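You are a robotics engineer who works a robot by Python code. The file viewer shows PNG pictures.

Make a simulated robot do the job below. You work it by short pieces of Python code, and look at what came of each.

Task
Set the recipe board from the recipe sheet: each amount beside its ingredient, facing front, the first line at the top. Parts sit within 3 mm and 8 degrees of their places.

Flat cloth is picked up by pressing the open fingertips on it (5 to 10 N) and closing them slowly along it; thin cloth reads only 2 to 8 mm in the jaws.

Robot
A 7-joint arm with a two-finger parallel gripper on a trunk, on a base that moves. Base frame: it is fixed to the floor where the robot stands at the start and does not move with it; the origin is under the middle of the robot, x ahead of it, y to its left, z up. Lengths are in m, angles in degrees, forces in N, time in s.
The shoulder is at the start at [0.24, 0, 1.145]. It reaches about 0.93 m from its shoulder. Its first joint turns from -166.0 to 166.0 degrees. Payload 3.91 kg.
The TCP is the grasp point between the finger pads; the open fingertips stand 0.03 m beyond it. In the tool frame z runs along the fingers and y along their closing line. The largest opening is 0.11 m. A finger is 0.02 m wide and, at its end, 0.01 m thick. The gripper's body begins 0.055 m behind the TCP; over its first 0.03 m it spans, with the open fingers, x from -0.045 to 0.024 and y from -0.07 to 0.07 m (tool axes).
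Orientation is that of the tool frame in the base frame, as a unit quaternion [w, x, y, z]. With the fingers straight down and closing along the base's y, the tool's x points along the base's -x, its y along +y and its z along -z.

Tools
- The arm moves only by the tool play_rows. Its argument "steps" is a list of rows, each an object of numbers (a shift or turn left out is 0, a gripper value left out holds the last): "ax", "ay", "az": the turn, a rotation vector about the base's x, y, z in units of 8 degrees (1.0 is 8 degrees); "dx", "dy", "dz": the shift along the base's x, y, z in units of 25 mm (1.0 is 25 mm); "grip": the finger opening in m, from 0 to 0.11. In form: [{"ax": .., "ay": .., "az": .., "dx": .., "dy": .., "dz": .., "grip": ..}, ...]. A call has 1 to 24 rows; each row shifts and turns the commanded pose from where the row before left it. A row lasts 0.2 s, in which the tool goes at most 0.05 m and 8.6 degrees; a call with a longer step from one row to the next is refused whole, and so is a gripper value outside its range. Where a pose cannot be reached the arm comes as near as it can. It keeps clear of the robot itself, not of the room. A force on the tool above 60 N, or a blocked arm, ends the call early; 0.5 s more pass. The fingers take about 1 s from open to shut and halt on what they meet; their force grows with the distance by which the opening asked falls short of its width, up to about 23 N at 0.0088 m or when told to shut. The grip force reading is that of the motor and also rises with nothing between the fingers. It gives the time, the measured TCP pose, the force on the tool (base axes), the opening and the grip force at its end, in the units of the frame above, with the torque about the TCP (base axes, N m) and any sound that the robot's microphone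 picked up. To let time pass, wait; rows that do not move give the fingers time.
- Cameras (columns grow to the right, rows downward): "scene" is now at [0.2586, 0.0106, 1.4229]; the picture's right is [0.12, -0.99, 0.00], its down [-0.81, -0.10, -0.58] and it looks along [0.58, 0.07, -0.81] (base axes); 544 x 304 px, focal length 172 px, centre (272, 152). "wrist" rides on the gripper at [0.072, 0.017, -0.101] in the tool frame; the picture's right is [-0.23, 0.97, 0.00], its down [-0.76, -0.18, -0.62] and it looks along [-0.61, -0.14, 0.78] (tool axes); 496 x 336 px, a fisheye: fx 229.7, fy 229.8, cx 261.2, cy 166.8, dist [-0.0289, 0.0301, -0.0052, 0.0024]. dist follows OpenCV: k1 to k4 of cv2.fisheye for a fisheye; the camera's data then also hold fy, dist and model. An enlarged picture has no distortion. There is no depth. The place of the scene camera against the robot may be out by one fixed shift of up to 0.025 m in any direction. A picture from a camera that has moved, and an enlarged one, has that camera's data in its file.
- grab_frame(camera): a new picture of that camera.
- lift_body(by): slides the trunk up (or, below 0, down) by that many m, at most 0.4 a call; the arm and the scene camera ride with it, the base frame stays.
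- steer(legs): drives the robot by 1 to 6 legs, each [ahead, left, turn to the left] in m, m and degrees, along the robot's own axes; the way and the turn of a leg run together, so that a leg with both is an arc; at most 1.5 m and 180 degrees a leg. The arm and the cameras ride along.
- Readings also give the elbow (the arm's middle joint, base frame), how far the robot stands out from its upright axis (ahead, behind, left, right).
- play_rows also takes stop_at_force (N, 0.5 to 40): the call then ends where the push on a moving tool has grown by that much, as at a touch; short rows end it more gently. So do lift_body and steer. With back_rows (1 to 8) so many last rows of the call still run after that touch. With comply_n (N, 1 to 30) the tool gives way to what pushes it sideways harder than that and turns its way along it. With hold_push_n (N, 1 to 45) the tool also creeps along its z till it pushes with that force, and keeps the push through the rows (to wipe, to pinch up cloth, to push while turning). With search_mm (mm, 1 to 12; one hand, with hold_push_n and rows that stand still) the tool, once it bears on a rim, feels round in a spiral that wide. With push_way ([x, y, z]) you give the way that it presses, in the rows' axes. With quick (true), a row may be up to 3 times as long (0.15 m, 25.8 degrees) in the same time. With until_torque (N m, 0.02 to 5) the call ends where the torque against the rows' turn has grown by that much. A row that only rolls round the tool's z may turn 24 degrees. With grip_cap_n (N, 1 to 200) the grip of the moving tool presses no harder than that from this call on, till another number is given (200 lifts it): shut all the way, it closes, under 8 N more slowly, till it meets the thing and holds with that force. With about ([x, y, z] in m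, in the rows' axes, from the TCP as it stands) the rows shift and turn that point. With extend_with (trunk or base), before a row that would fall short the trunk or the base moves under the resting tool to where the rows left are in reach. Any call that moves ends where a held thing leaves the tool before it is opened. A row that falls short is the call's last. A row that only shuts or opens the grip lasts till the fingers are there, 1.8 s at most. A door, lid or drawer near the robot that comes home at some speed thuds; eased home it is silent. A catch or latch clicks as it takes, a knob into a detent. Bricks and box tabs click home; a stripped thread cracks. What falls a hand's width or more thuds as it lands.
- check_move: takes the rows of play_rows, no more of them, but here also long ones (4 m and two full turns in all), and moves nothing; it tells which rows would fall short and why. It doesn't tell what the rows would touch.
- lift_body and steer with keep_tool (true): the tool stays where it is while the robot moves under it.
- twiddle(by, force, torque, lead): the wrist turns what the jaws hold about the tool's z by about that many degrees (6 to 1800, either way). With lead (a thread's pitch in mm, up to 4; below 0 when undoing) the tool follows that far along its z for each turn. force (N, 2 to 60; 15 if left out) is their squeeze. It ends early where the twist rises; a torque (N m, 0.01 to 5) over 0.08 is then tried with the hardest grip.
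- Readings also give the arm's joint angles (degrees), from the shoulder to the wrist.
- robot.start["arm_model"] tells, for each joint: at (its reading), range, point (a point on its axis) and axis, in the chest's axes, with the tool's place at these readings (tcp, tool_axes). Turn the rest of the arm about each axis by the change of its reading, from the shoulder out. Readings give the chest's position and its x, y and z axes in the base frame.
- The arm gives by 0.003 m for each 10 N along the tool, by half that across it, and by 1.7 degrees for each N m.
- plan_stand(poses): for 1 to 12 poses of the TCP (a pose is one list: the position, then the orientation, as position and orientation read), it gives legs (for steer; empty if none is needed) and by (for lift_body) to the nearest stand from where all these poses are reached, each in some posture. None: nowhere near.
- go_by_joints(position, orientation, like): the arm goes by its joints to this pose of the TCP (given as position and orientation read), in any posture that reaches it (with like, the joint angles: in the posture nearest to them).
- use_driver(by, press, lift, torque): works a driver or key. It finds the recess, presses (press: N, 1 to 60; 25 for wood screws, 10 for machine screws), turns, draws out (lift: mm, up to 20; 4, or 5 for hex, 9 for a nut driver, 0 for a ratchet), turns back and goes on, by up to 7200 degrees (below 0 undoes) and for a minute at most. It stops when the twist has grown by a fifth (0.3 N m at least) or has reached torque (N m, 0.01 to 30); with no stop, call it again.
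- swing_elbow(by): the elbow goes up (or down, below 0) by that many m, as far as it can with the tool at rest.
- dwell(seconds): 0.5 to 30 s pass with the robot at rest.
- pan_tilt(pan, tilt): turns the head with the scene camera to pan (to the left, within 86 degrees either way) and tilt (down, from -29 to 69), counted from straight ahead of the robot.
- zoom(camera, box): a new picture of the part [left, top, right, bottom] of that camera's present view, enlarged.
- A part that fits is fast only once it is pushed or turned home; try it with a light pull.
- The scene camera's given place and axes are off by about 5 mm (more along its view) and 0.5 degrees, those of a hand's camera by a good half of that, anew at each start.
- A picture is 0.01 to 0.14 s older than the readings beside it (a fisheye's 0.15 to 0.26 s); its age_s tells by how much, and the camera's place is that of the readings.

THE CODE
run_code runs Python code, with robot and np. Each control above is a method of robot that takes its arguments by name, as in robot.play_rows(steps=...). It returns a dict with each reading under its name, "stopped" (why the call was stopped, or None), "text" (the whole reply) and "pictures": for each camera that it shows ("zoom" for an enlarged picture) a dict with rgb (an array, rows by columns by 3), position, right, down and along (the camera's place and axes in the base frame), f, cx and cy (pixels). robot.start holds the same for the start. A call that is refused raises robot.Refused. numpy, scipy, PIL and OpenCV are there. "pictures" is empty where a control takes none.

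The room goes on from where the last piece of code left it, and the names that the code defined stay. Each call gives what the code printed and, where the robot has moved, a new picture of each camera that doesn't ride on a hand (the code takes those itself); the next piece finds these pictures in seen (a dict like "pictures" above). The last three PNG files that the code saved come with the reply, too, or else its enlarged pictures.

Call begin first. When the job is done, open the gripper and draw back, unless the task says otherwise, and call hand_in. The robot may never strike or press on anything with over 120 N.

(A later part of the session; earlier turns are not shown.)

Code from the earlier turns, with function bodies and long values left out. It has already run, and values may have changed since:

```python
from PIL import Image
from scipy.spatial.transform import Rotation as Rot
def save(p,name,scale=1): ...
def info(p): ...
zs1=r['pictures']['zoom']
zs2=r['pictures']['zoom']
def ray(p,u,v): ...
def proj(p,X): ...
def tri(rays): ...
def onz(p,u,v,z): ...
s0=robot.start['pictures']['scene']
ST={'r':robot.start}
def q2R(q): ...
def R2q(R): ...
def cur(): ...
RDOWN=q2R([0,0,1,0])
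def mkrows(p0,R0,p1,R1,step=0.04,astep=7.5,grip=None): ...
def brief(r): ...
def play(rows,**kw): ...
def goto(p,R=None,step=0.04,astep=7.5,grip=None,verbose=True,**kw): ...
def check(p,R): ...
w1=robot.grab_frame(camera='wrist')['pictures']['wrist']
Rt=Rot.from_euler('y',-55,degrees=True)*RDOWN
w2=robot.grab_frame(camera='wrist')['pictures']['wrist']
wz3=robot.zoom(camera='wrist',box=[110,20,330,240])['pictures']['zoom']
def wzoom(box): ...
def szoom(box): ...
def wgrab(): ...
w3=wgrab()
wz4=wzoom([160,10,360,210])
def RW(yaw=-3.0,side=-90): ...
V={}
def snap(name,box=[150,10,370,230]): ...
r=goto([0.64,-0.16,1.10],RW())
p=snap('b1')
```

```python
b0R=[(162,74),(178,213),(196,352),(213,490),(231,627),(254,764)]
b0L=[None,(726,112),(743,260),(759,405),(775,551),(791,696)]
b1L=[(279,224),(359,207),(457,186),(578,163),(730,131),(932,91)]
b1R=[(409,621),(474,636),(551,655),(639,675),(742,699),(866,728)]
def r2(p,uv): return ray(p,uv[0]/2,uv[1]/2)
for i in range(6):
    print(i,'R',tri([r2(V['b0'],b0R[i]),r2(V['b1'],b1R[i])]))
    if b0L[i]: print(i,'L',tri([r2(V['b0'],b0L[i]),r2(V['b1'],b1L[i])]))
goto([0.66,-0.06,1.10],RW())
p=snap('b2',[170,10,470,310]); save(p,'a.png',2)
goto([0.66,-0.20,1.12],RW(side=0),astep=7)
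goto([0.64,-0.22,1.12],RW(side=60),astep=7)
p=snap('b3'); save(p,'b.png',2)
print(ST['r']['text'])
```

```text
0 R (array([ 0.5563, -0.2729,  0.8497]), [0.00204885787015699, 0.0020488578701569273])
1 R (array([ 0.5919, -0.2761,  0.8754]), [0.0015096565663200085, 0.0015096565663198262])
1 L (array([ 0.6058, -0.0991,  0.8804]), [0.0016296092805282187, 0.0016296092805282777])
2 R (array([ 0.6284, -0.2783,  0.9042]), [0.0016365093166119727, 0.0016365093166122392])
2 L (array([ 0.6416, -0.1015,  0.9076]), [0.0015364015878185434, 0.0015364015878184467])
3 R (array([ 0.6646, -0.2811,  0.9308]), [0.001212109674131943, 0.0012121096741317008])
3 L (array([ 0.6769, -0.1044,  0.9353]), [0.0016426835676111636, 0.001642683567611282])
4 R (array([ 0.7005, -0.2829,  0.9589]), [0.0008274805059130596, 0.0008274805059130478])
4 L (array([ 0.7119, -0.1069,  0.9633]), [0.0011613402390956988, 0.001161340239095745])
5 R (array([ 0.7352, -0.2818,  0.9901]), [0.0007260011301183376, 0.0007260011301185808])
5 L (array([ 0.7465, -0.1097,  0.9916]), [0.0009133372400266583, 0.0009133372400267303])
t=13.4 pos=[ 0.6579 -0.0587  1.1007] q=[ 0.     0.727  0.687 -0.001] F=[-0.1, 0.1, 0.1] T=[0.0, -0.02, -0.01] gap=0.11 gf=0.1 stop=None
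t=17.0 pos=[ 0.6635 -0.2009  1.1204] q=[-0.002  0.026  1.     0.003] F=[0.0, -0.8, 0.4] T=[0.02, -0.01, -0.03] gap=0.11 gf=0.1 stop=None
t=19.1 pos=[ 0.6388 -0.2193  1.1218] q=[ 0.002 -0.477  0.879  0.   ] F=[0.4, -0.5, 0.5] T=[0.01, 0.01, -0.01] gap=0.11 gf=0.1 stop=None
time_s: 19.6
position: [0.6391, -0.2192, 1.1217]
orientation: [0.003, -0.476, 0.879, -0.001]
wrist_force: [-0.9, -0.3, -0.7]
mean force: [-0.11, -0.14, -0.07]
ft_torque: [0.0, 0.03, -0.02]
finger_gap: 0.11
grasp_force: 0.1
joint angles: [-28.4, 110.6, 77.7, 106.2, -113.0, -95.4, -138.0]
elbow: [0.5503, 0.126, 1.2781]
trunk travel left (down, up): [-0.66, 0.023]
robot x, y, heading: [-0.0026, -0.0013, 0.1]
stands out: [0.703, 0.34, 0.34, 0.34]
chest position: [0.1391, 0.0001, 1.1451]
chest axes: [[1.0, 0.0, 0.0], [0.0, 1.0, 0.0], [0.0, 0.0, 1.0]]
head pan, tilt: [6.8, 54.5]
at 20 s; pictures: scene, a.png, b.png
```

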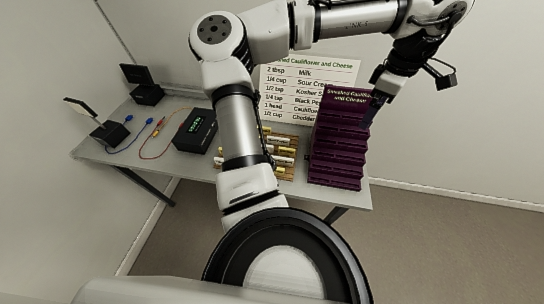

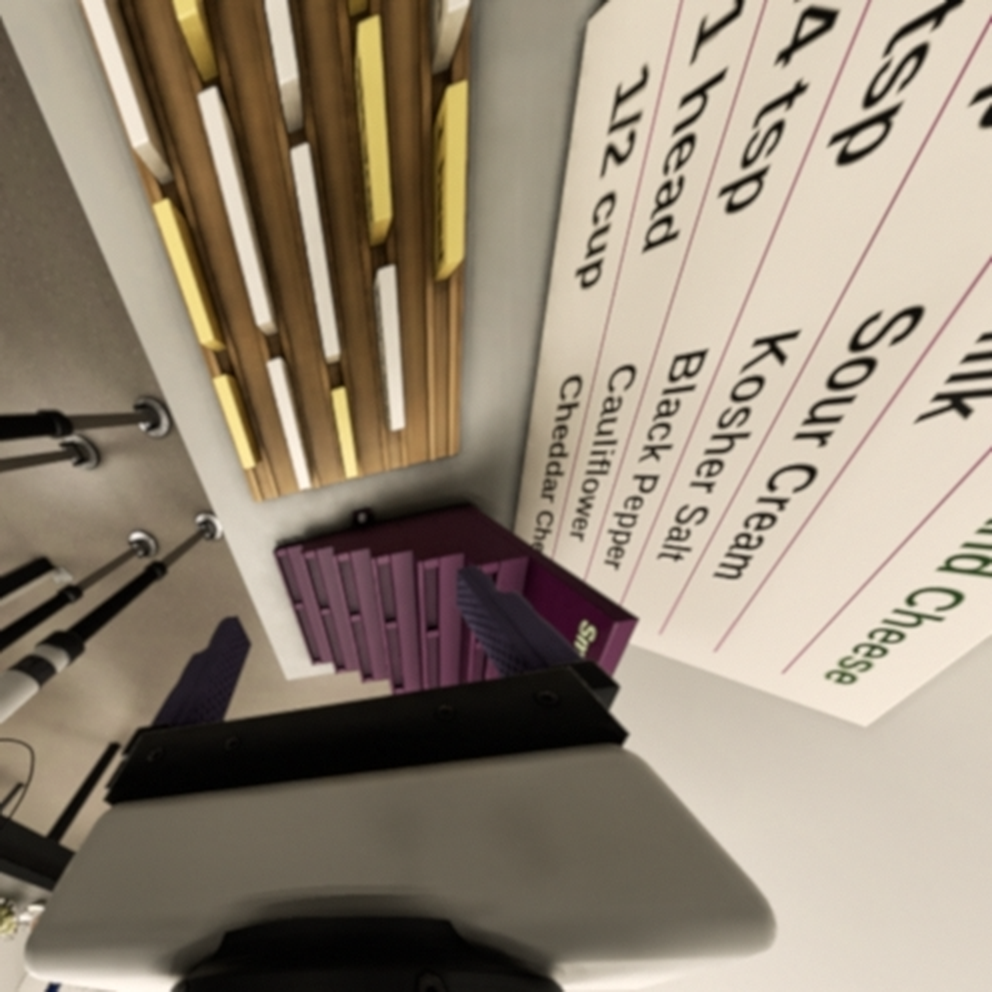

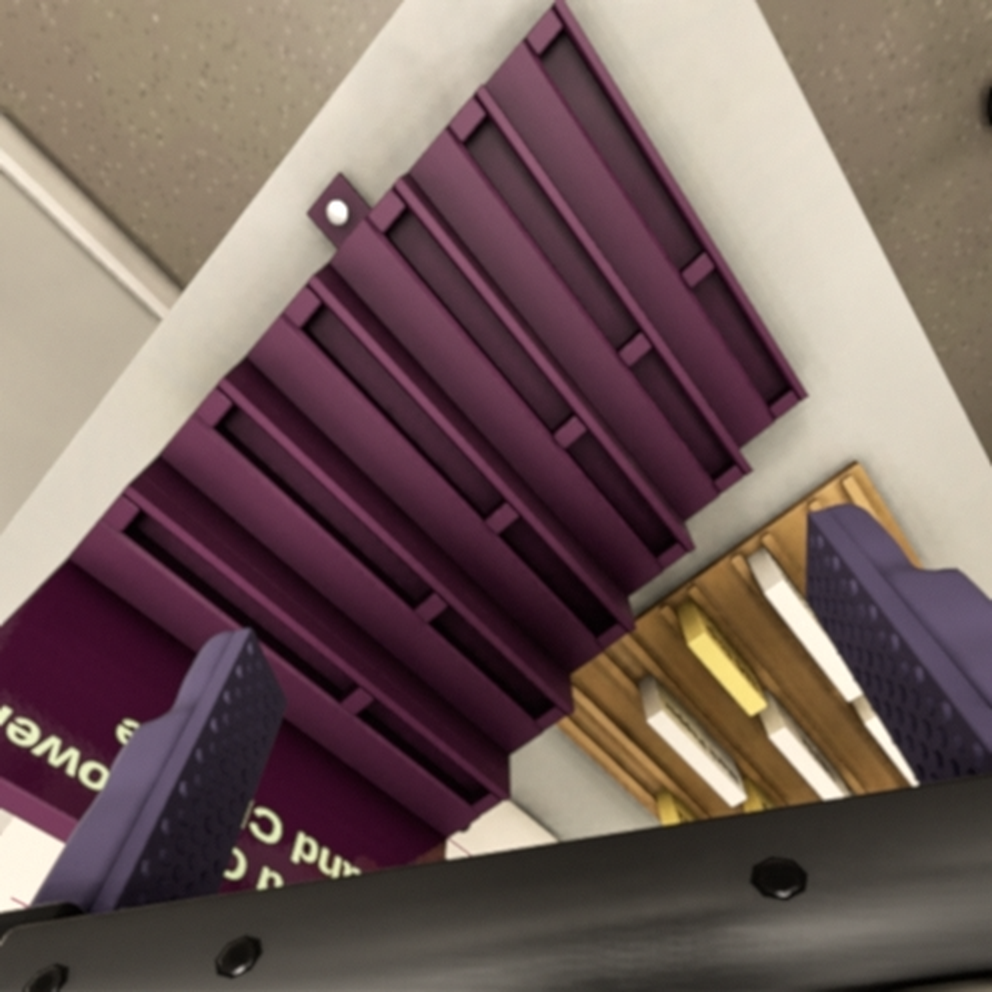

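```python
from scipy.optimize import least_squares
b3R=[None,(483,85),(405,176),(318,274),(227,379),(131,486)]
b3L=[(808,396),(751,469),(695,547),(635,626),(573,709),(509,797)]
s1L=[(236,440),(258,299),(281,155),(305,11),None,None]
s1R=[(826,541),(851,396),(875,246),(900,98),None,None]
b2L=[(276,549),None,None,None,None,None]
V['s1']=zs1; V['s2']=zs2
def corr(p,c):
    # c: 3 shift (camera axes), 3 rotvec (camera axes)
    M=np.c_[p['right'],p['down'],p['along']]
    U,_,Vt=np.linalg.svd(M); M=U@Vt
    M2=M@Rot.from_rotvec(c[3:]).as_matrix()
    q=dict(p); q['position']=p['position']+M@c[:3]; q['right'],q['down'],q['along']=M2.T
    return q
obs=[]
for n,L,Rr in [('b0',b0L,b0R),('b1',b1L,b1R),('b3',b3L,b3R),('s1',s1L,s1R),('b2',b2L,[None]*6)]:
    for i in range(6):
        if L[i]: obs.append((n,i,0,np.array(L[i])/2))
        if Rr[i]: obs.append((n,i,1,np.array(Rr[i])/2))
def B2W(b,P):
    P=np.atleast_2d(P); return np.array(b[:3])+P@Rot.from_euler('z',b[3]).as_matrix().T
def res(x):
    b=x[:7]; cw=x[7:13]; cs=x[13:19]; out=[]
    for n,i,s,uv in obs:
        X=B2W(b,[i*b[4],-s*b[6],i*b[5]])
        out+=list((proj(corr(V[n],cs if n[0]=='s' else cw),X)[0]-uv)/0.7)
    out+=list(cw[:3]/0.003)+list(cw[3:]/0.005)+list(cs[:3]/0.015)+list(cs[3:]/0.009)
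    return np.array(out)
x0=np.r_[0.57,-0.096,0.85,-0.07,0.036,0.028,0.177,np.zeros(12)]
s=least_squares(res,x0,x_scale=0.001); print(s.x, np.degrees(s.x[3]), np.sqrt(np.mean(s.fun**2)))
print(np.sqrt(np.diag(np.linalg.inv(s.jac.T@s.jac))))
print(np.round(s.fun,1))
X1=s.x
```

```text
[ 0.5601 -0.0902  0.8188 -0.0842  0.0395  0.0295  0.1928 -0.0036 -0.0043
 -0.0047  0.0011 -0.0054  0.0073  0.0016  0.0125  0.0116  0.0024 -0.0017
  0.0097] -4.822223685828374 0.950622051484184
[0.0006 0.0005 0.0033 0.0032 0.0002 0.0002 0.0008 0.0007 0.0019 0.0023
 0.0017 0.0026 0.0027 0.0043 0.0047 0.004  0.0065 0.0069 0.0032]
[ 0.7  0.4  0.6 -0.9  1.7  0.9  0.  -0.9  1.3  0.6  0.1  0.3  1.5  0.2
  0.1 -0.1  0.8 -0.2 -0.  -0.6 -3.5 -1.4 -0.9 -0.3 -1.5 -0.2 -0.3  0.2
 -0.5  0.2 -0.3  1.  -1.  -0.6 -0.1 -0.  -0.7 -0.   1.5  0.6 -0.2  0.2
  1.7 -0.  -0.7  0.1 -0.3 -0.8  0.9  0.3 -0.1  0.3  0.1 -0.4 -2.8  1.6
  0.6  0.3 -1.8  1.1  1.   0.1 -1.  -1.1  1.2 -1.4  0.2 -1.  -0.1  0.4
 -0.5  0.8  0.4 -0.6 -0.5 -1.   0.4  0.1  0.3  0.3 -0.3  0.3  0.4 -0.3
 -2.   2.5 -1.2 -1.4 -1.6  0.2 -1.1  1.5  0.1  0.8  0.8  0.3 -0.2  1.1]
at 20 s; pictures: none, as the robot has not moved
```

```python
def boxat(X,half):
    p=wgrab(); u,v=proj(p,X)[0]
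    u=np.clip(u,half,496-half); v=np.clip(v,half,336-half)
    return [int(u-half),int(v-half),int(u+half),int(v+half)]
goto([0.60,-0.19,1.10],RW(side=0))
Rt=Rot.from_euler('y',-30,degrees=True)*RW(side=0)
print(check([0.58,-0.19,1.0],Rt))
goto([0.58,-0.19,1.0],Rt)
p=snap('b4',[140,0,380,220]); save(p,'a.png',2)
goto([0.58,-0.19,1.02],RW(side=0))
goto([0.57,-0.22,0.97],RW(side=-90))
p=snap('b5',[170,0,390,220]); save(p,'b.png',2)
p=snap('b6',[250,50,330,130]); save(p,'c.png',2)
```

```text
t=21.7 pos=[ 0.5993 -0.1887  1.0987] q=[0.    0.028 1.    0.004] F=[-0.6, -0.4, -0.5] T=[0.0, -0.03, 0.01] gap=0.11 gf=0.0 stop=None
every row is in reach
t=23.1 pos=[ 0.5823 -0.192   1.0012] q=[0.258 0.023 0.966 0.003] F=[0.1, -0.4, -0.2] T=[-0.01, 0.01, -0.02] gap=0.11 gf=0.1 stop=None
t=24.9 pos=[ 0.5798 -0.1881  1.0176] q=[-0.002  0.025  1.     0.001] F=[0.5, -0.1, 0.1] T=[-0.01, 0.0, 0.01] gap=0.11 gf=0.1 stop=None
t=28.0 pos=[ 0.569  -0.2212  0.9708] q=[ 0.     0.727  0.687 -0.003] F=[-0.4, 0.4, -1.2] T=[-0.03, 0.01, 0.02] gap=0.11 gf=0.0 stop=None
at 29 s; pictures: scene, a.png, b.png, c.png
```

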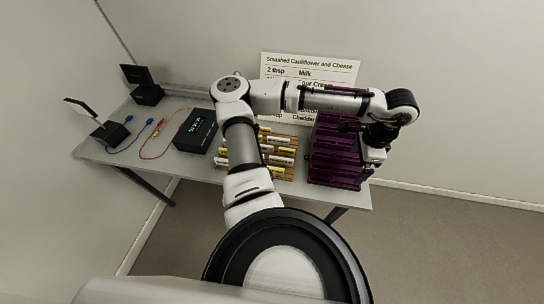

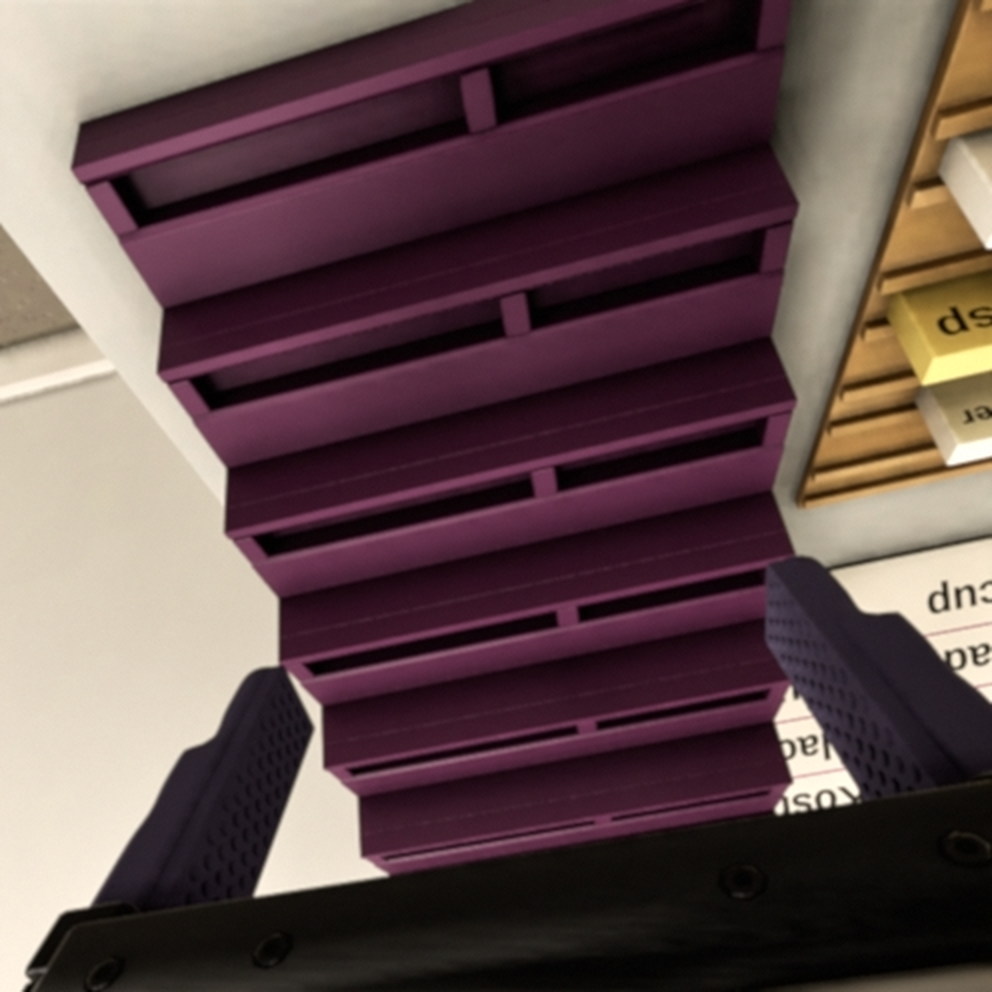

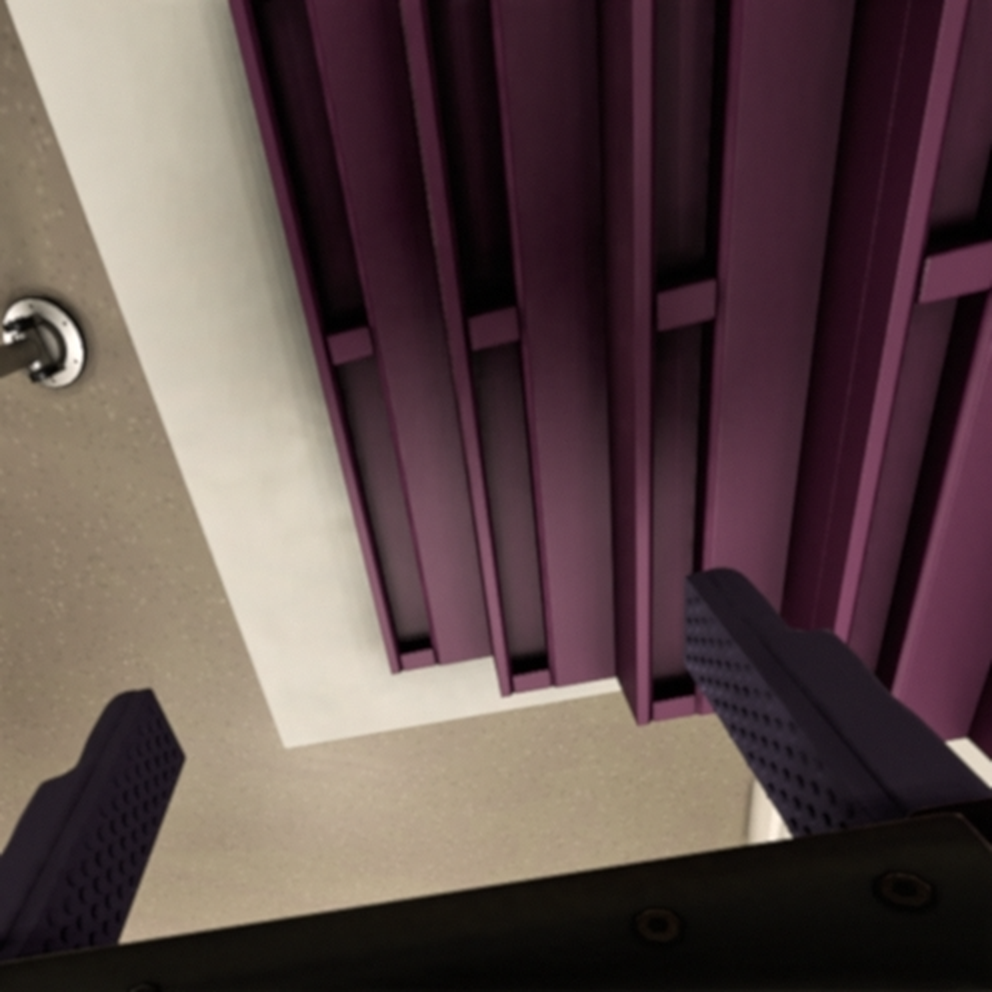

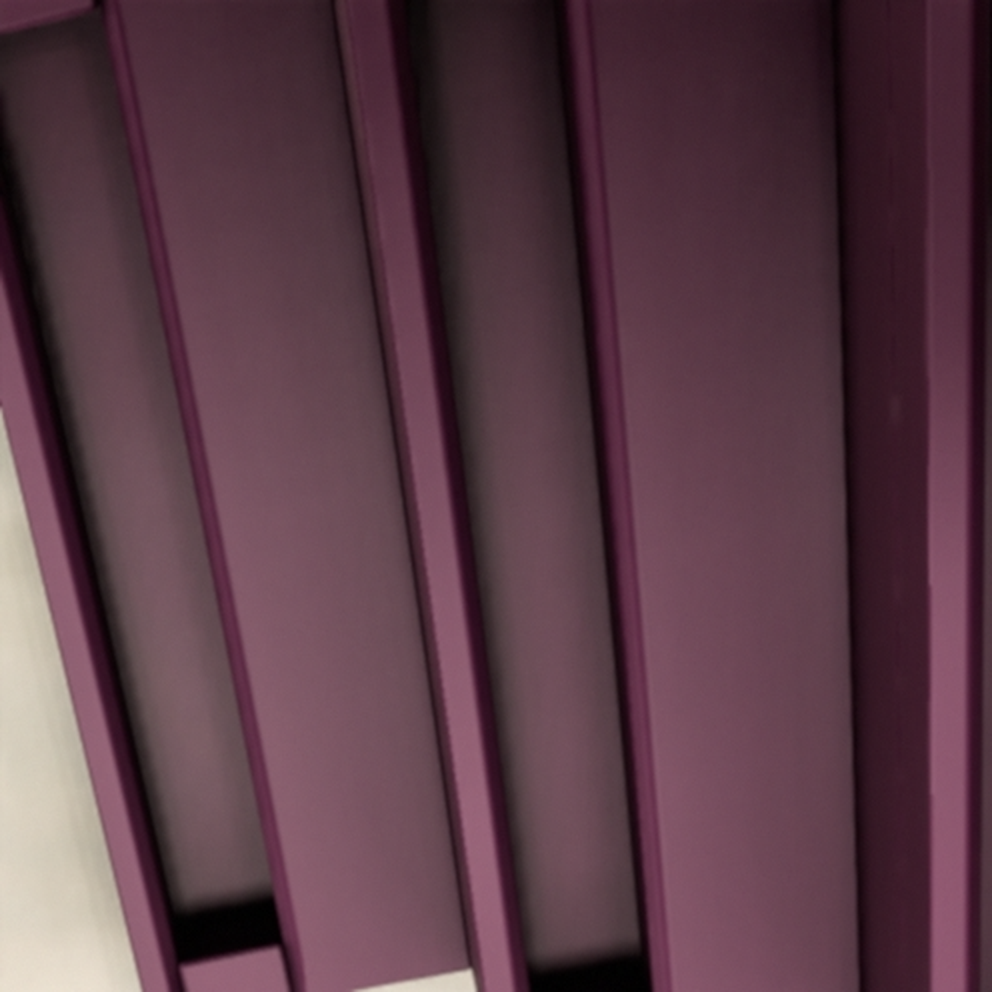

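```python
b4R=[(73,170),(158,374),(226,533),(279,661),(324,766),(361,856)]
b4L=[None,(798,210),(796,404),None,None,(793,782)]
b5R=[(392,674),(502,697),(638,725),None,None,None]
OB=[]
for n,L,Rr in [('b0',b0L,b0R),('b1',b1L,b1R),('b3',b3L,b3R),('s1',s1L,s1R),('b2',b2L,[None]*6),('b4',b4L,b4R),('b5',[None]*6,b5R)]:
    for i in range(6):
        if L[i]: OB.append((n,i,'L',np.array(L[i])/2))
        if Rr[i]: OB.append((n,i,'R',np.array(Rr[i])/2))
def add(n,i,**kw):
    for k,v in kw.items(): OB.append((n,i,k,np.array(v)/2))
add('b4',0,dFR=(461,76),dFL=(488,67),dBL=(498,125),dBR=(470,134),rF=(108,181),rB=(138,228),lB=(756,50))
add('b4',1,dBL=(530,333),dBR=(505,338),rB=(212,410),lB=(760,272))
add('b5',2,dFL=(657,292),dBL=(717,280),dBR=(717,318),dFR=(658,332),rF=(652,703))
add('b5',1,dFL=(469,317),dBL=(517,306),dBR=(519,340),dFR=(472,350),rF=(512,676),rB=(549,670))
add('b5',0,dFL=(328,336),dBL=(369,326),dBR=(373,355),dFR=(334,365),rF=(400,655),rB=(434,649))
add('b1',4,dFL=(751,422),dBL=(790,414),dBR=(790,435),dFR=(751,443),lF=(749,161),lB=(797,151))
add('b1',3,lF=(595,189),lB=(637,180))
add('b0',1,dFR=(478,176),dFL=(500,172),dBL=(506,213),dBR=(485,217))
add('b0',5,dBL=(567,764),dBR=(548,767),rB=(280,797),lB=(768,739))
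add('s1',0,dBL=(471,442),dBR=(493,445),lB=(263,407),rB=(815-16,497))
add('s1',2,dBL=(517,156),dBR=(540,160),lB=(306,125),rB=(847,206))
def bpt(b,i,k):
    run,rise,W,uf,ub,h,vl,vd1,vd2,vr=b[4:14]
    P={'L':(0,0,0),'R':(0,-W,0),'dFL':(uf,-vd1,-h),'dBL':(ub,-vd1,-h),'dFR':(uf,-vd2,-h),'dBR':(ub,-vd2,-h),
       'lF':(uf,-vl,-h),'lB':(ub,-vl,-h),'rF':(uf,-vr,-h),'rB':(ub,-vr,-h)}[k]
    return B2W(b,np.array(P)+[i*run,0,i*rise])[0]
names=['b0','b1','b2','b3','b4','b5']
def res(x):
    b=x[:14]; cw=x[14:20]; cs=x[20:26]; out=[]
    C={n:corr(corr(V[n],cw),x[26+6*j:32+6*j]) for j,n in enumerate(names)}; C['s1']=corr(V['s1'],cs)
    for n,i,k,uv in OB:
        out+=list((proj(C[n],bpt(b,i,k))[0]-uv)/0.7)
    out+=list(cw[:3]/0.003)+list(cw[3:]/0.005)+list(cs[:3]/0.015)+list(cs[3:]/0.009)
    for j in range(len(names)): out+=list(x[26+6*j:29+6*j]/0.0005)+list(x[29+6*j:32+6*j]/0.002)
    return np.array(out)
x0=np.r_[X1[:7],0.005,0.019,0.0015,0.008,0.08,0.088,0.185,X1[7:],np.zeros(36)]
s=least_squares(res,x0,x_scale=0.001,loss='soft_l1'); X2=s.x
print(s.x[:14], np.degrees(s.x[3]), np.sqrt(np.mean(s.fun**2))); print(s.x[14:20],s.x[20:26]); print(s.x[26:].reshape(-1,6))
print(np.sqrt(np.diag(np.linalg.inv(s.jac.T@s.jac)))[:26])
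for (n,i,k,uv),e in zip(OB,s.fun[:2*len(OB)].reshape(-1,2)):
    if np.abs(e).max()>2: print(n,i,k,e)
```

```text
[ 0.5584 -0.0902  0.8205 -0.0742  0.0399  0.0298  0.1946  0.0047  0.0172
  0.0013  0.0077  0.079   0.0866  0.188 ] -4.251984339156771 0.8288800916681388
[-0.0043 -0.0018 -0.0094  0.      0.0003 -0.002 ] [-0.002   0.0175  0.0049  0.0104  0.0006  0.0014]
[[-0.0001 -0.0001  0.0006  0.0006  0.0013  0.0005]
 [ 0.0001  0.0001 -0.0001  0.0003 -0.0015  0.0014]
 [-0.0001  0.0001  0.     -0.0008 -0.0009 -0.0004]
 [-0.0002 -0.     -0.0002 -0.0002 -0.     -0.0011]
 [ 0.0004 -0.     -0.0001 -0.0006  0.0013 -0.0003]
 [-0.     -0.0001 -0.      0.0007 -0.0002 -0.0003]]
[0.0007 0.0007 0.0018 0.0041 0.0002 0.0002 0.0009 0.0002 0.0002 0.0004
 0.0002 0.0004 0.0004 0.0009 0.0008 0.0014 0.0015 0.002  0.003  0.0032
 0.0046 0.0062 0.0042 0.0087 0.0073 0.0041]
b0 5 R [-4.2799 -0.3733]
b3 2 R [-2.4213  1.4288]
s1 0 L [0.4214 2.6162]
s1 0 R [0.4458 2.3849]
b2 0 L [-2.3774  1.5452]
at 29 s; pictures: none, as the robot has not moved
```

```python
goto([0.56,-0.20,1.08],RW(side=-90))
goto([0.66,0.0,1.08],RW(side=-90))
print(check([0.68,0.02,1.02],RW(side=-90)))
goto([0.68,0.02,1.02],RW(side=-90))
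p=snap('r0',[140,0,380,220]); save(p,'a.png',2)
goto([0.68,0.14,1.02],RW(side=-90))
p=snap('r1',[140,0,380,220]); save(p,'b.png',2)
goto([0.66,0.13,1.04],RW(side=0))
p=snap('r2',[130,0,390,180]); save(p,'c.png',2)
```

```text
t=30.0 pos=[ 0.5602 -0.2007  1.0803] q=[-0.001  0.725  0.689 -0.001] F=[0.3, 0.6, 0.2] T=[0.01, -0.02, -0.01] gap=0.11 gf=0.0 stop=None
t=31.6 pos=[ 0.659  -0.0026  1.0805] q=[0.001 0.727 0.687 0.002] F=[0.3, -0.2, -0.4] T=[0.03, 0.04, -0.03] gap=0.11 gf=0.0 stop=None
every row is in reach
t=32.4 pos=[0.6799 0.0213 1.0192] q=[0.    0.725 0.688 0.001] F=[-0.2, 0.5, 0.3] T=[-0.04, -0.03, 0.0] gap=0.11 gf=0.1 stop=None
t=33.9 pos=[0.6806 0.1421 1.0198] q=[ 0.001  0.726  0.688 -0.003] F=[-0.2, -0.5, 0.1] T=[-0.02, 0.0, 0.0] gap=0.11 gf=0.1 stop=None
t=37.5 pos=[0.6613 0.1275 1.0387] q=[0.001 0.026 1.    0.002] F=[0.0, 0.4, 0.5] T=[-0.02, -0.01, 0.0] gap=0.11 gf=0.1 stop=None
at 38 s; pictures: scene, a.png, b.png, c.png
```

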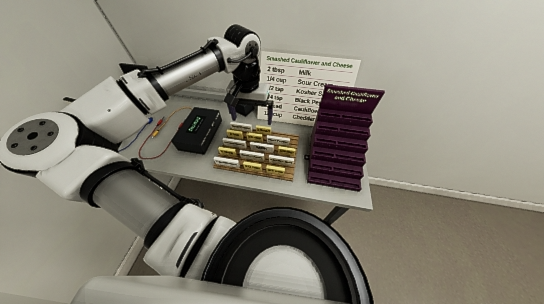

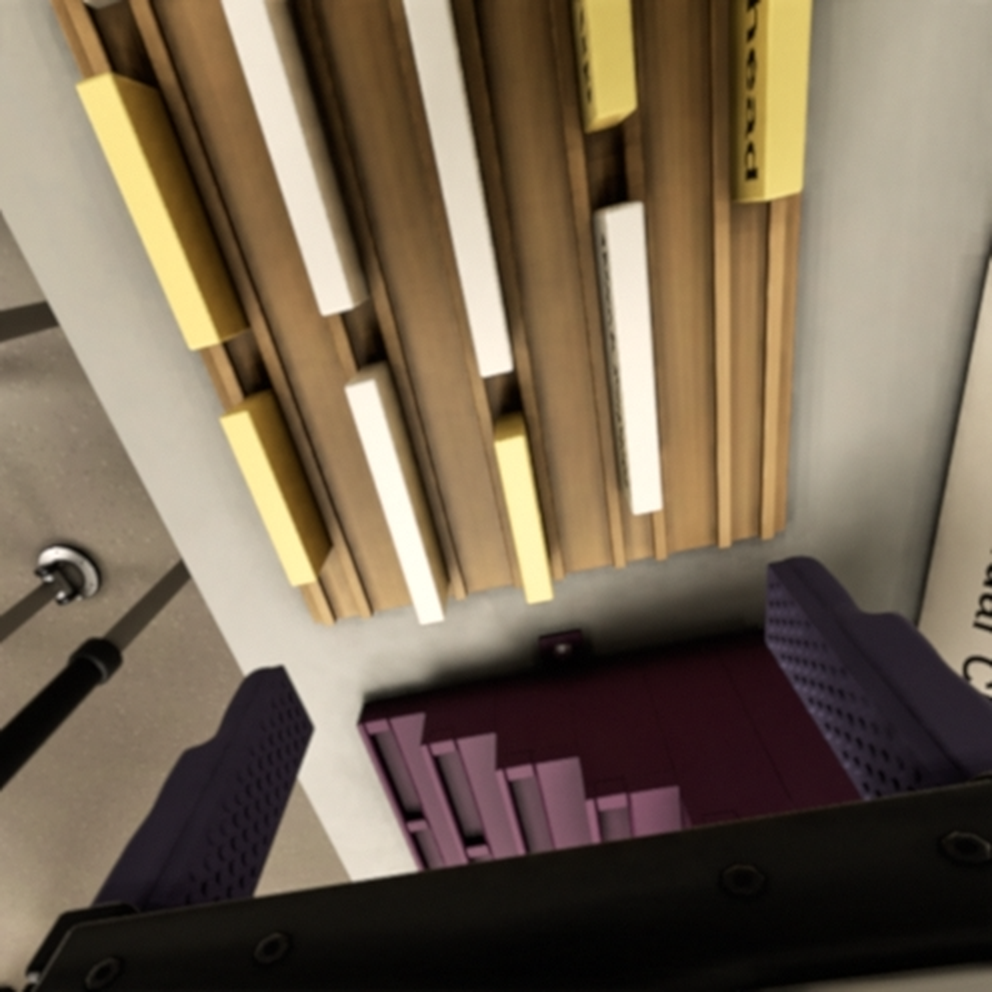

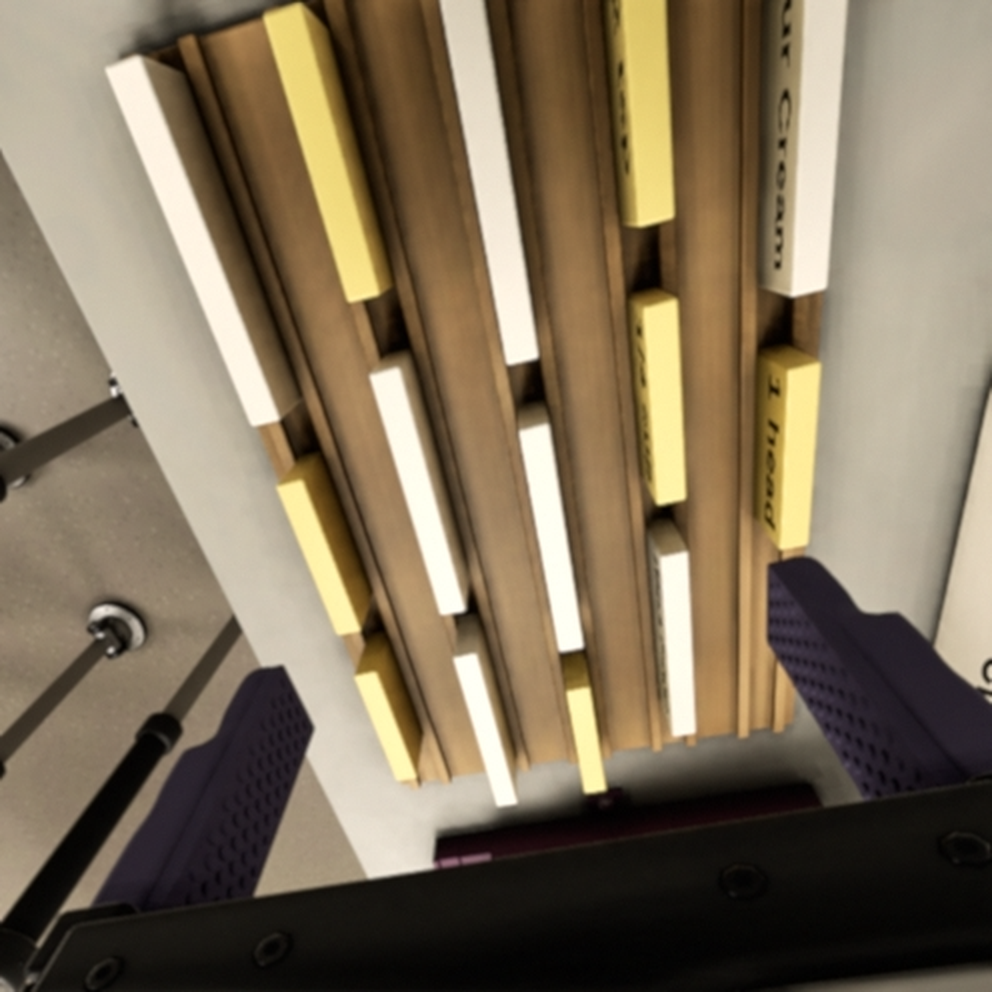

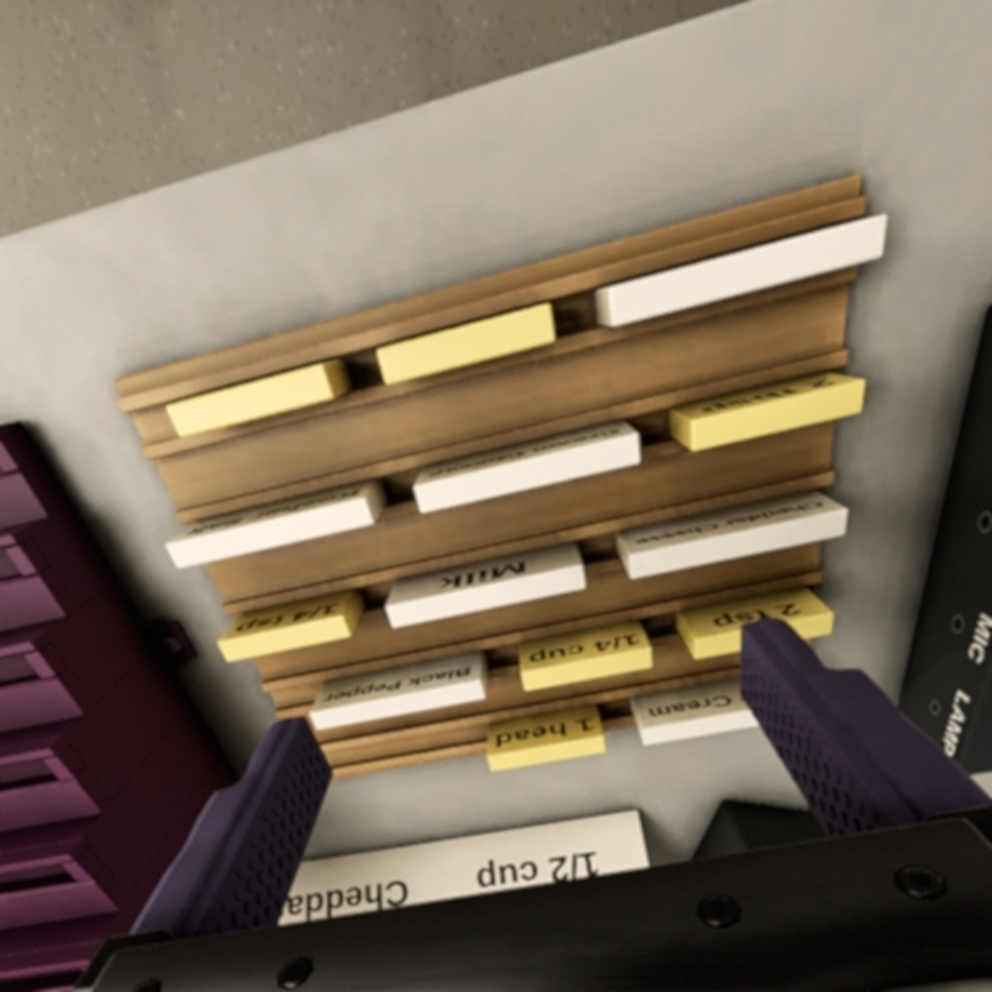

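```python
TO=[]
def at(n,t,**kw):
    for k,v in kw.items(): TO.append((n,t,k,np.array(v)/2))
at('r0','1/2 tsp',FL=(77,83),BL=(111,73),FR=(193,350),BR=(222,343))
at('r0','1/2 cup',FL=(221,417),BL=(246,410),FR=(291,586),BR=(314,582))
at('r0','Cream Cheese',FR=(322,315),BR=(353,307))
at('r0','Kosher Salt',FL=(346,385),BL=(375,378),FR=(420,624),BR=(443,620))
at('r0','Milk',FR=(481,377),BR=(512,371))
at('r0','1/4 tsp',FL=(496,438),BL=(525,432),FR=(529,603),BR=(553,599))
at('r0','Black Pepper',FL=(607,209),BL=(642,202),FR=(635,514),BR=(662,510))
at('r0','1 head',FR=(769,199),BR=(802,192))
at('r1','Cauliflower',FL=(106,68),BL=(139,56),FR=(254,426),BR=(281,419))
at('r1','2 tbsp',FL=(263,14),BL=(300,4),FR=(349,302),BR=(380,295))
at('r1','Cream Cheese',FL=(370,375),BL=(400,368),FR=(441,615),BR=(465,611))
at('r1','Cheddar Cheese',FR=(507,365),BR=(538,359))
at('r1','Milk',FL=(520,428),BL=(549,422),FR=(559,651),BR=(583,647))
at('r1','2 tsp',FR=(638,225),BR=(674,218))
at('r1','1/4 cup',FL=(645,307),BL=(678,300),FR=(657,504),BR=(686,499))
at('r1','Black Pepper',FL=(662,555),BL=(689,551),FR=(673,736),BR=(695,733))
at('r1','Sour Cream',FR=(792,296),BR=(827,289))
at('r1','1 head',FL=(788,369),BL=(821,362),FR=(779,549),BR=(808,544))
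at('r1','1/2 tsp',FL=(278,487),BL=(303,480),FR=(338,635),BR=(360,631))
at('r1','1/2 cup',FL=(356,675),BL=(377,671),FR=(397,781),BR=(416,778))
at('r1','Kosher Salt',FL=(454,657),BL=(477,653),FR=(498,806),BR=(517,803))
at('r1','1/4 tsp',FL=(567,688),BL=(590,684),FR=(585,794),BR=(605,791))
at('r2','Cauliflower',FL=(886,214),BL=(884,251),FR=(607,291),BR=(612,326))
at('r2','1/2 tsp',FL=(551,303),BL=(555,338),FR=(377,350),BR=(387,383))
at('r2','1/2 cup',FL=(323,366),BL=(334,398),FR=(166,407),BR=(181,436))
at('r2','2 tbsp',FL=(865,380),BL=(863,410),FR=(689,421),BR=(692,450))
at('r2','Cream Cheese',FL=(639,432),BL=(641,461),FR=(414,486),BR=(422,513))
at('r2','Kosher Salt',FL=(365,497),BL=(374,523),FR=(166,545),BR=(178,568))
at('r2','Cheddar Cheese',FL=(847,508),BL=(846,532),FR=(629,554),BR=(632,578))
at('r2','Milk',FL=(583,562),BL=(585,586),FR=(386,604),BR=(393,627))
at('r2','1/4 tsp',FR=(219,642),BR=(228,662),BL=(351,636))
at('r2','1/4 cup',BL=(652,665),BR=(528,690))
at('r2','Black Pepper',BL=(486,697),BR=(317,729))
at('r2','1 head',BL=(605,750),BR=(492,770))
at('r2','Sour Cream',BR=(645,744))
at('r2','2 tsp',BR=(694,658),BL=(833,631))
for t,bl,br in [('Cauliflower',(160,370),(388,404)),('1/2 tsp',(438,415),(604,440)),('1/2 cup',(655,451),(826,477)),('2 tbsp',(202,277),(357,299)),('Kosher Salt',(679,351),(915,385)),('Milk',(501,230),(721,262)),('Sour Cream',(314,39),(514,65)),('1 head',(555,71),(697,90)),('Black Pepper',(658,167),(874,196)),('1/4 tsp',(768,269),(928,292))]:
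    at('s2',t,BL=bl,BR=br)
TN=['Cauliflower','1/2 tsp','1/2 cup','2 tbsp','Cream Cheese','Kosher Salt','Cheddar Cheese','Milk','1/4 tsp','2 tsp','1/4 cup','Black Pepper','Sour Cream','1 head']
isY=lambda t:t[0].isdigit()
def tpt(tp,g,t,k):
    ztop,th,Ly,Lw=g; L=Ly if isY(t) else Lw
    u=(-1 if k[0]=='F' else 1)*th/2; v=(1 if k[1]=='L' else -1)*L/2
    c,s_=np.cos(tp[2]),np.sin(tp[2])
    return np.array([tp[0]+c*u-s_*v,tp[1]+s_*u+c*v,ztop])
names=['b0','b1','b2','b3','b4','b5','r0','r1','r2']
nV=len(names)
t0=[]
for t in TN:
    o=[x for x in TO if x[1]==t and x[0]!='s2'][0]
    P=onz(corr(V[o[0]],X2[14:20]),*o[3],0.84); d=tpt([0,0,-0.07],[0,0.01,0.07,0.1],t,o[2])
    t0+=[P[0]-d[0],P[1]-d[1],-0.07]
def unpack(x): return x[:14],x[14:20],x[20:26],x[26:30],x[30:72].reshape(-1,3),x[72:].reshape(-1,6)
def res(x):
    b,cw,cs,g,tp,pv=unpack(x); out=[]
    C={n:corr(corr(V[n],cw),pv[j]) for j,n in enumerate(names)}; C['s1']=corr(V['s1'],cs); C['s2']=corr(V['s2'],cs)
    for n,i,k,uv in OB: out+=list((proj(C[n],bpt(b,i,k))[0]-uv)/0.7)
    for n,t,k,uv in TO: out+=list((proj(C[n],tpt(tp[TN.index(t)],g,t,k))[0]-uv)/0.6)
    out+=list(cw[:3]/[0.003,0.003,0.006])+list(cw[3:]/0.005)+list(cs[:3]/0.015)+list(cs[3:]/0.009)
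    out+=list((pv/[0.0005,0.0005,0.0005,0.002,0.002,0.002]).ravel())
    out+=list((tp[:,2]-tp[:,2].mean())/0.01)
    return np.array(out)
x0=np.r_[X2[:26],0.84,0.01,0.07,0.1,t0,np.zeros(6*nV)]
s=least_squares(res,x0,x_scale=0.001,loss='soft_l1',max_nfev=25); X3=s.x
b,cw,cs,g,tp,pv=unpack(X3)
print(b,np.degrees(b[3]),np.sqrt(np.mean(s.fun**2))); print(cw,cs); print(g); print(pv)
for t,p in zip(TN,tp): print(t,p[:2],round(np.degrees(p[2]),2))
print(np.sqrt(np.diag(np.linalg.inv(s.jac.T@s.jac)))[:33])
for o,e in zip(OB+TO,s.fun[:2*len(OB+TO)].reshape(-1,2)):
    if np.abs(e).max()>2.5: print(o[:3],e)
```

```text
[ 0.5584 -0.0902  0.821  -0.076   0.0399  0.0299  0.1948  0.0046  0.0172
  0.0012  0.0076  0.0791  0.0866  0.1881] -4.357121485070302 0.7754239319999485
[-0.0046 -0.001  -0.0099  0.0013 -0.0001 -0.0008] [ 0.0011  0.0129  0.0015  0.0057 -0.0046  0.0057]
[0.8483 0.0111 0.0697 0.0996]
[[-0.0001 -0.0001  0.0005  0.0005  0.0012  0.0007]
 [ 0.0002  0.0001 -0.0002 -0.0001 -0.0012  0.0019]
 [-0.0001  0.0001  0.     -0.0008 -0.0008 -0.0004]
 [-0.0002 -0.0001 -0.0003  0.      0.0001 -0.0006]
 [ 0.0006 -0.     -0.0001 -0.001   0.0011 -0.0001]
 [ 0.     -0.0001 -0.0001  0.0006 -0.0001 -0.0002]
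 [-0.0001 -0.0002  0.0003  0.0018  0.0002 -0.0037]
 [-0.0001 -0.     -0.      0.0002 -0.0002 -0.0005]
 [-0.      0.0003 -0.0001 -0.0007 -0.0002  0.0017]]
Cauliflower [0.5967 0.2363] -3.78
1/2 tsp [0.5886 0.1297] -4.11
1/2 cup [0.5817 0.0381] -4.59
2 tbsp [0.6474 0.2477] -3.99
Cream Cheese [0.6394 0.1412] -4.23
Kosher Salt [0.6305 0.0196] -4.31
Cheddar Cheese [0.6959 0.229 ] -4.17
Milk [0.6869 0.1076] -4.36
1/4 tsp [0.6794 0.0013] -4.46
2 tsp [0.7469 0.2405] -4.11
1/4 cup [0.7403 0.1485] -4.25
Black Pepper [0.7324 0.0422] -4.29
Sour Cream [0.7958 0.2217] -4.12
1 head [0.7879 0.115 ] -4.07
[0.0005 0.0005 0.0017 0.0029 0.0001 0.0001 0.0006 0.0002 0.0002 0.0004
 0.0002 0.0003 0.0003 0.0006 0.0006 0.0012 0.0013 0.0016 0.0022 0.0023
 0.0025 0.0023 0.0018 0.003  0.0033 0.0022 0.0018 0.0001 0.0002 0.0003
 0.0007 0.0007 0.0042]
('b0', 5, 'R') [-4.4043 -0.3611]
('s1', 0, 'L') [0.7721 2.8572]
('s2', 'Sour Cream', 'BR') [-2.6605  0.1192]
at 38 s; pictures: none, as the robot has not moved
```

```python
CW=cw.copy(); CS=cs.copy()
p=V['r0']; R=q2R(p['q'])
for c in [np.zeros(6),CW]:
    pc=corr(p,c)
    print([np.round(2*proj(pc,p['tcp']+R.apply([sx*0.01,sy*0.055,0.03]))[0]) for sy in (1,-1) for sx in (1,-1)])
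    print('cam in tool',R.inv().apply(pc['position']-p['tcp']))
def W2B(b,P): return (np.atleast_2d(P)-b[:3])@Rot.from_euler('z',b[3]).as_matrix()
# sign corners
V['w2']=w2; V['s0']=s0; V['b2w']=V['b2']
sz=szoom([315,75,395,125]); save(sz,'a.png',2); V['s3']=sz
print(W2B(b,tri([r2(corr(V['b2'],CW),(614,624)),r2(corr(wz3,CW),(992-851,992-246))])[0]))
print(W2B(b,tri([r2(corr(V['b2'],CW),(638,617)),r2(corr(wz3,CW),(992-819,992-253))])[0]))
print('board bottom',tri([r2(corr(V['b4'],CW),(79,124)),r2(corr(V['s1'],CS),(803,574))]))
print('table corner',tri([r2(corr(V['b5'],CW),(287,749)),r2(corr(V['b1'],CW),(340,675)),r2(corr(V['b2'],CW),(288,681)),r2(corr(w1,CW),(72,130))]))
sz2=szoom([212,152,252,174]); save(sz2,'b.png',2); V['s4']=sz2
sz3=szoom([225,85,280,125]); save(sz3,'c.png',2)
```

```text
[array([761., 541.]), array([761., 628.]), array([253., 653.]), array([291., 723.])]
cam in tool [ 0.0717  0.0165 -0.101 ]
[array([766., 561.]), array([765., 641.]), array([288., 664.]), array([322., 730.])]
cam in tool [ 0.0796  0.0135 -0.1081]
[[ 0.2371 -0.0008  0.248 ]]
[[0.2488 0.0011 0.2475]]
board bottom (array([ 0.5442, -0.2873,  0.795 ]), [0.00017726300194655057, 0.00017726300194662514])
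table corner (array([ 0.4816, -0.3236,  0.7973]), [0.0006395894658300055, 0.0008958831103358861, 0.002629909438026734, 0.001284453923364078])
at 38 s; pictures: a.png, b.png, c.png
```

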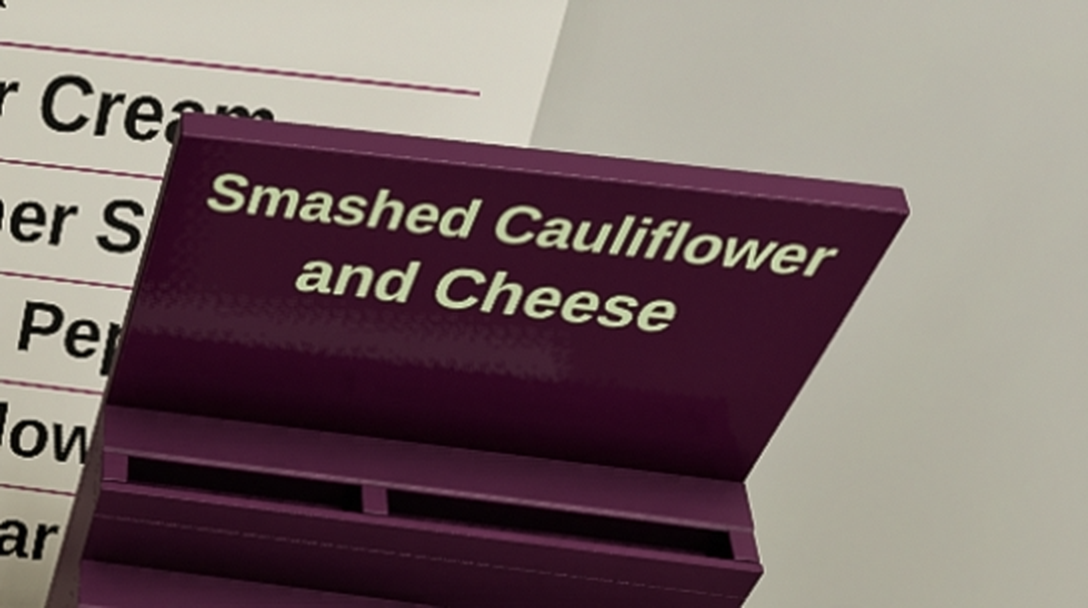

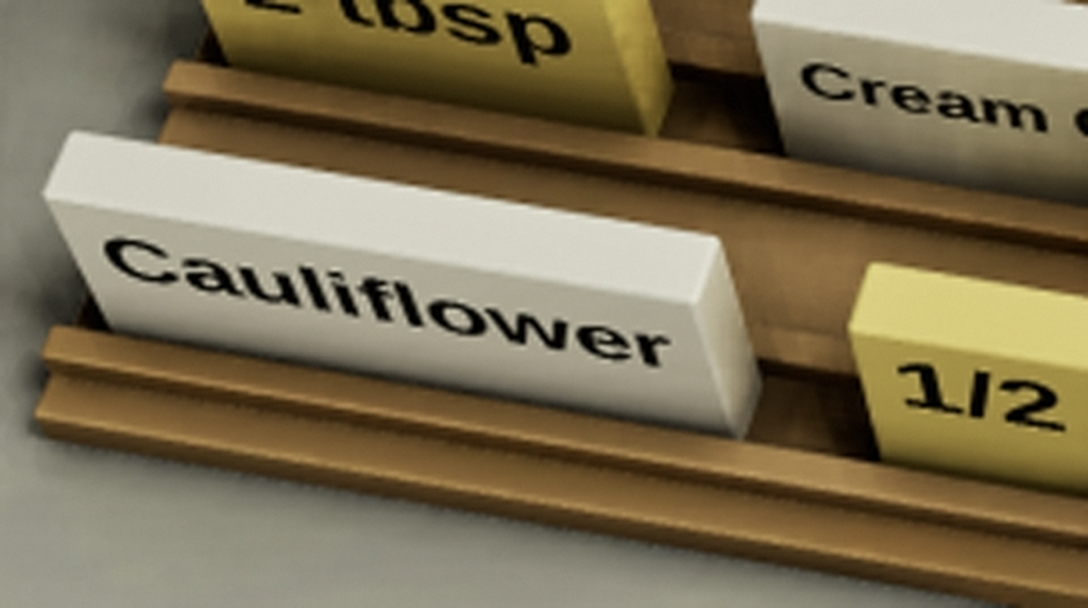

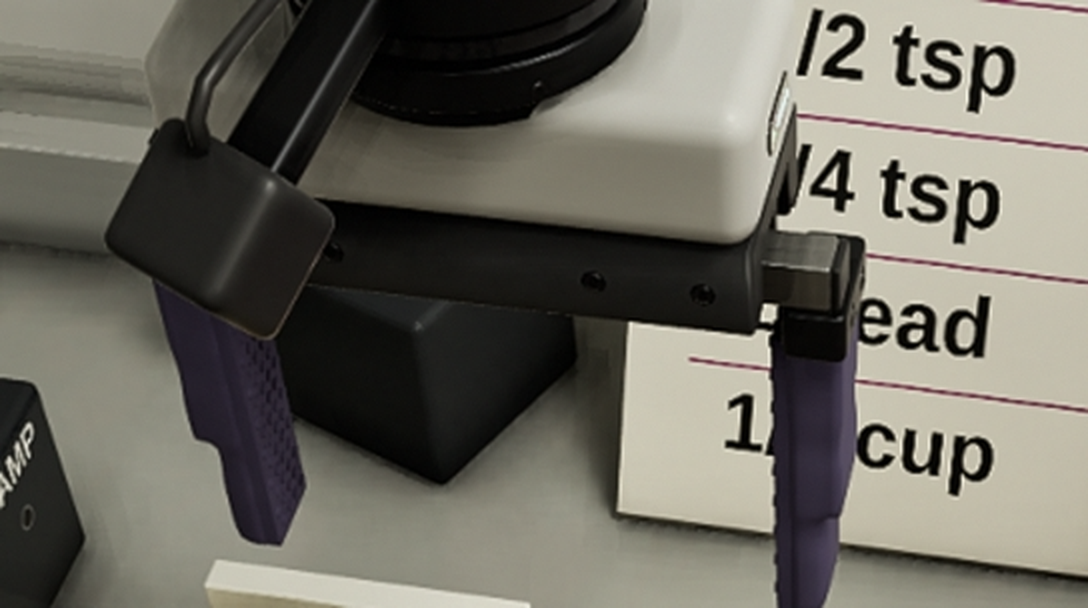

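```python
BRD=b.copy(); G=g.copy(); TP={t:p.copy() for t,p in zip(TN,tp)}
YAW=-4.25
def RY(yaw): return Rot.from_euler('z',-90+yaw,degrees=True)*RDOWN
def err(p,R):
    p0,R0=cur(); return (np.array(p)-p0)*1000,np.degrees((R*R0.inv()).as_rotvec())
def settle(p,R,n=4,tol=0.3,atol=0.15,verbose=True):
    for i in range(n):
        e,a=err(p,R)
        if verbose: print('  err mm',np.round(e,2),'deg',np.round(a,2))
        if np.abs(e).max()<tol and np.abs(a).max()<atol: return
        p0,R0=cur()
        r=play(mkrows(p0,R0,p,R)+[{'dx':0.0}]*2)
        if r['stopped']: print('STOP',r['stopped']); return
    e,a=err(p,R)
    if verbose: print('  err mm',np.round(e,2),'deg',np.round(a,2))
t='Milk'
P=np.array([TP[t][0],TP[t][1],0.848+0.03+0.02])
goto([P[0],P[1],1.0],RY(YAW),grip=0.03)
goto(P,RY(YAW),step=0.025)
settle(P,RY(YAW))
p=snap('m0',[170,0,370,200]); save(p,'a.png',2)
save(szoom([225,105,295,170]),'b.png',2)
print(ST['r']['text'])
```

```text
t=41.0 pos=[0.6861 0.109  0.9997] q=[0.    0.731 0.682 0.   ] F=[0.4, -0.4, 0.9] T=[-0.01, -0.03, -0.01] gap=0.03 gf=0.1 stop=None
t=42.5 pos=[0.6874 0.1056 0.8973] q=[ 0.     0.734  0.679 -0.001] F=[-0.6, -1.0, -0.3] T=[-0.03, 0.0, 0.01] gap=0.03 gf=0.0 stop=None
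  err mm [-0.51  2.02  0.7 ] deg [ 0.08 -0.08  0.21]
  err mm [ 0.19 -0.88 -0.9 ] deg [ 0.08 -0.08  0.21]
  err mm [ 0.39 -0.38 -0.4 ] deg [ 0.01  0.32 -0.36]
  err mm [-1.81  0.32  0.6 ] deg [-0.42 -0.39  0.21]
  err mm [1.89 1.02 0.9 ] deg [ 0.01  0.32 -0.36]
time_s: 45.9
position: [0.685, 0.1067, 0.8972]
orientation: [0.002, 0.731, 0.683, 0.002]
wrist_force: [-0.1, 0.6, -0.7]
mean force: [0.12, -0.13, -0.19]
ft_torque: [0.01, -0.03, -0.02]
finger_gap: 0.03
grasp_force: 0.1
joint angles: [-70.0, 83.5, 93.2, 112.2, -82.6, -89.2, 51.6]
elbow: [0.3964, 0.3245, 1.1103]
trunk travel left (down, up): [-0.668, 0.014]
robot x, y, heading: [-0.0026, -0.0013, 0.1]
stands out: [0.743, 0.34, 0.394, 0.34]
chest position: [0.1408, 0.0009, 1.1534]
chest axes: [[1.0, 0.0, 0.0], [0.0, 1.0, 0.0], [0.0, 0.0, 1.0]]
head pan, tilt: [6.8, 54.5]
at 46 s; pictures: scene, a.png, b.png
```

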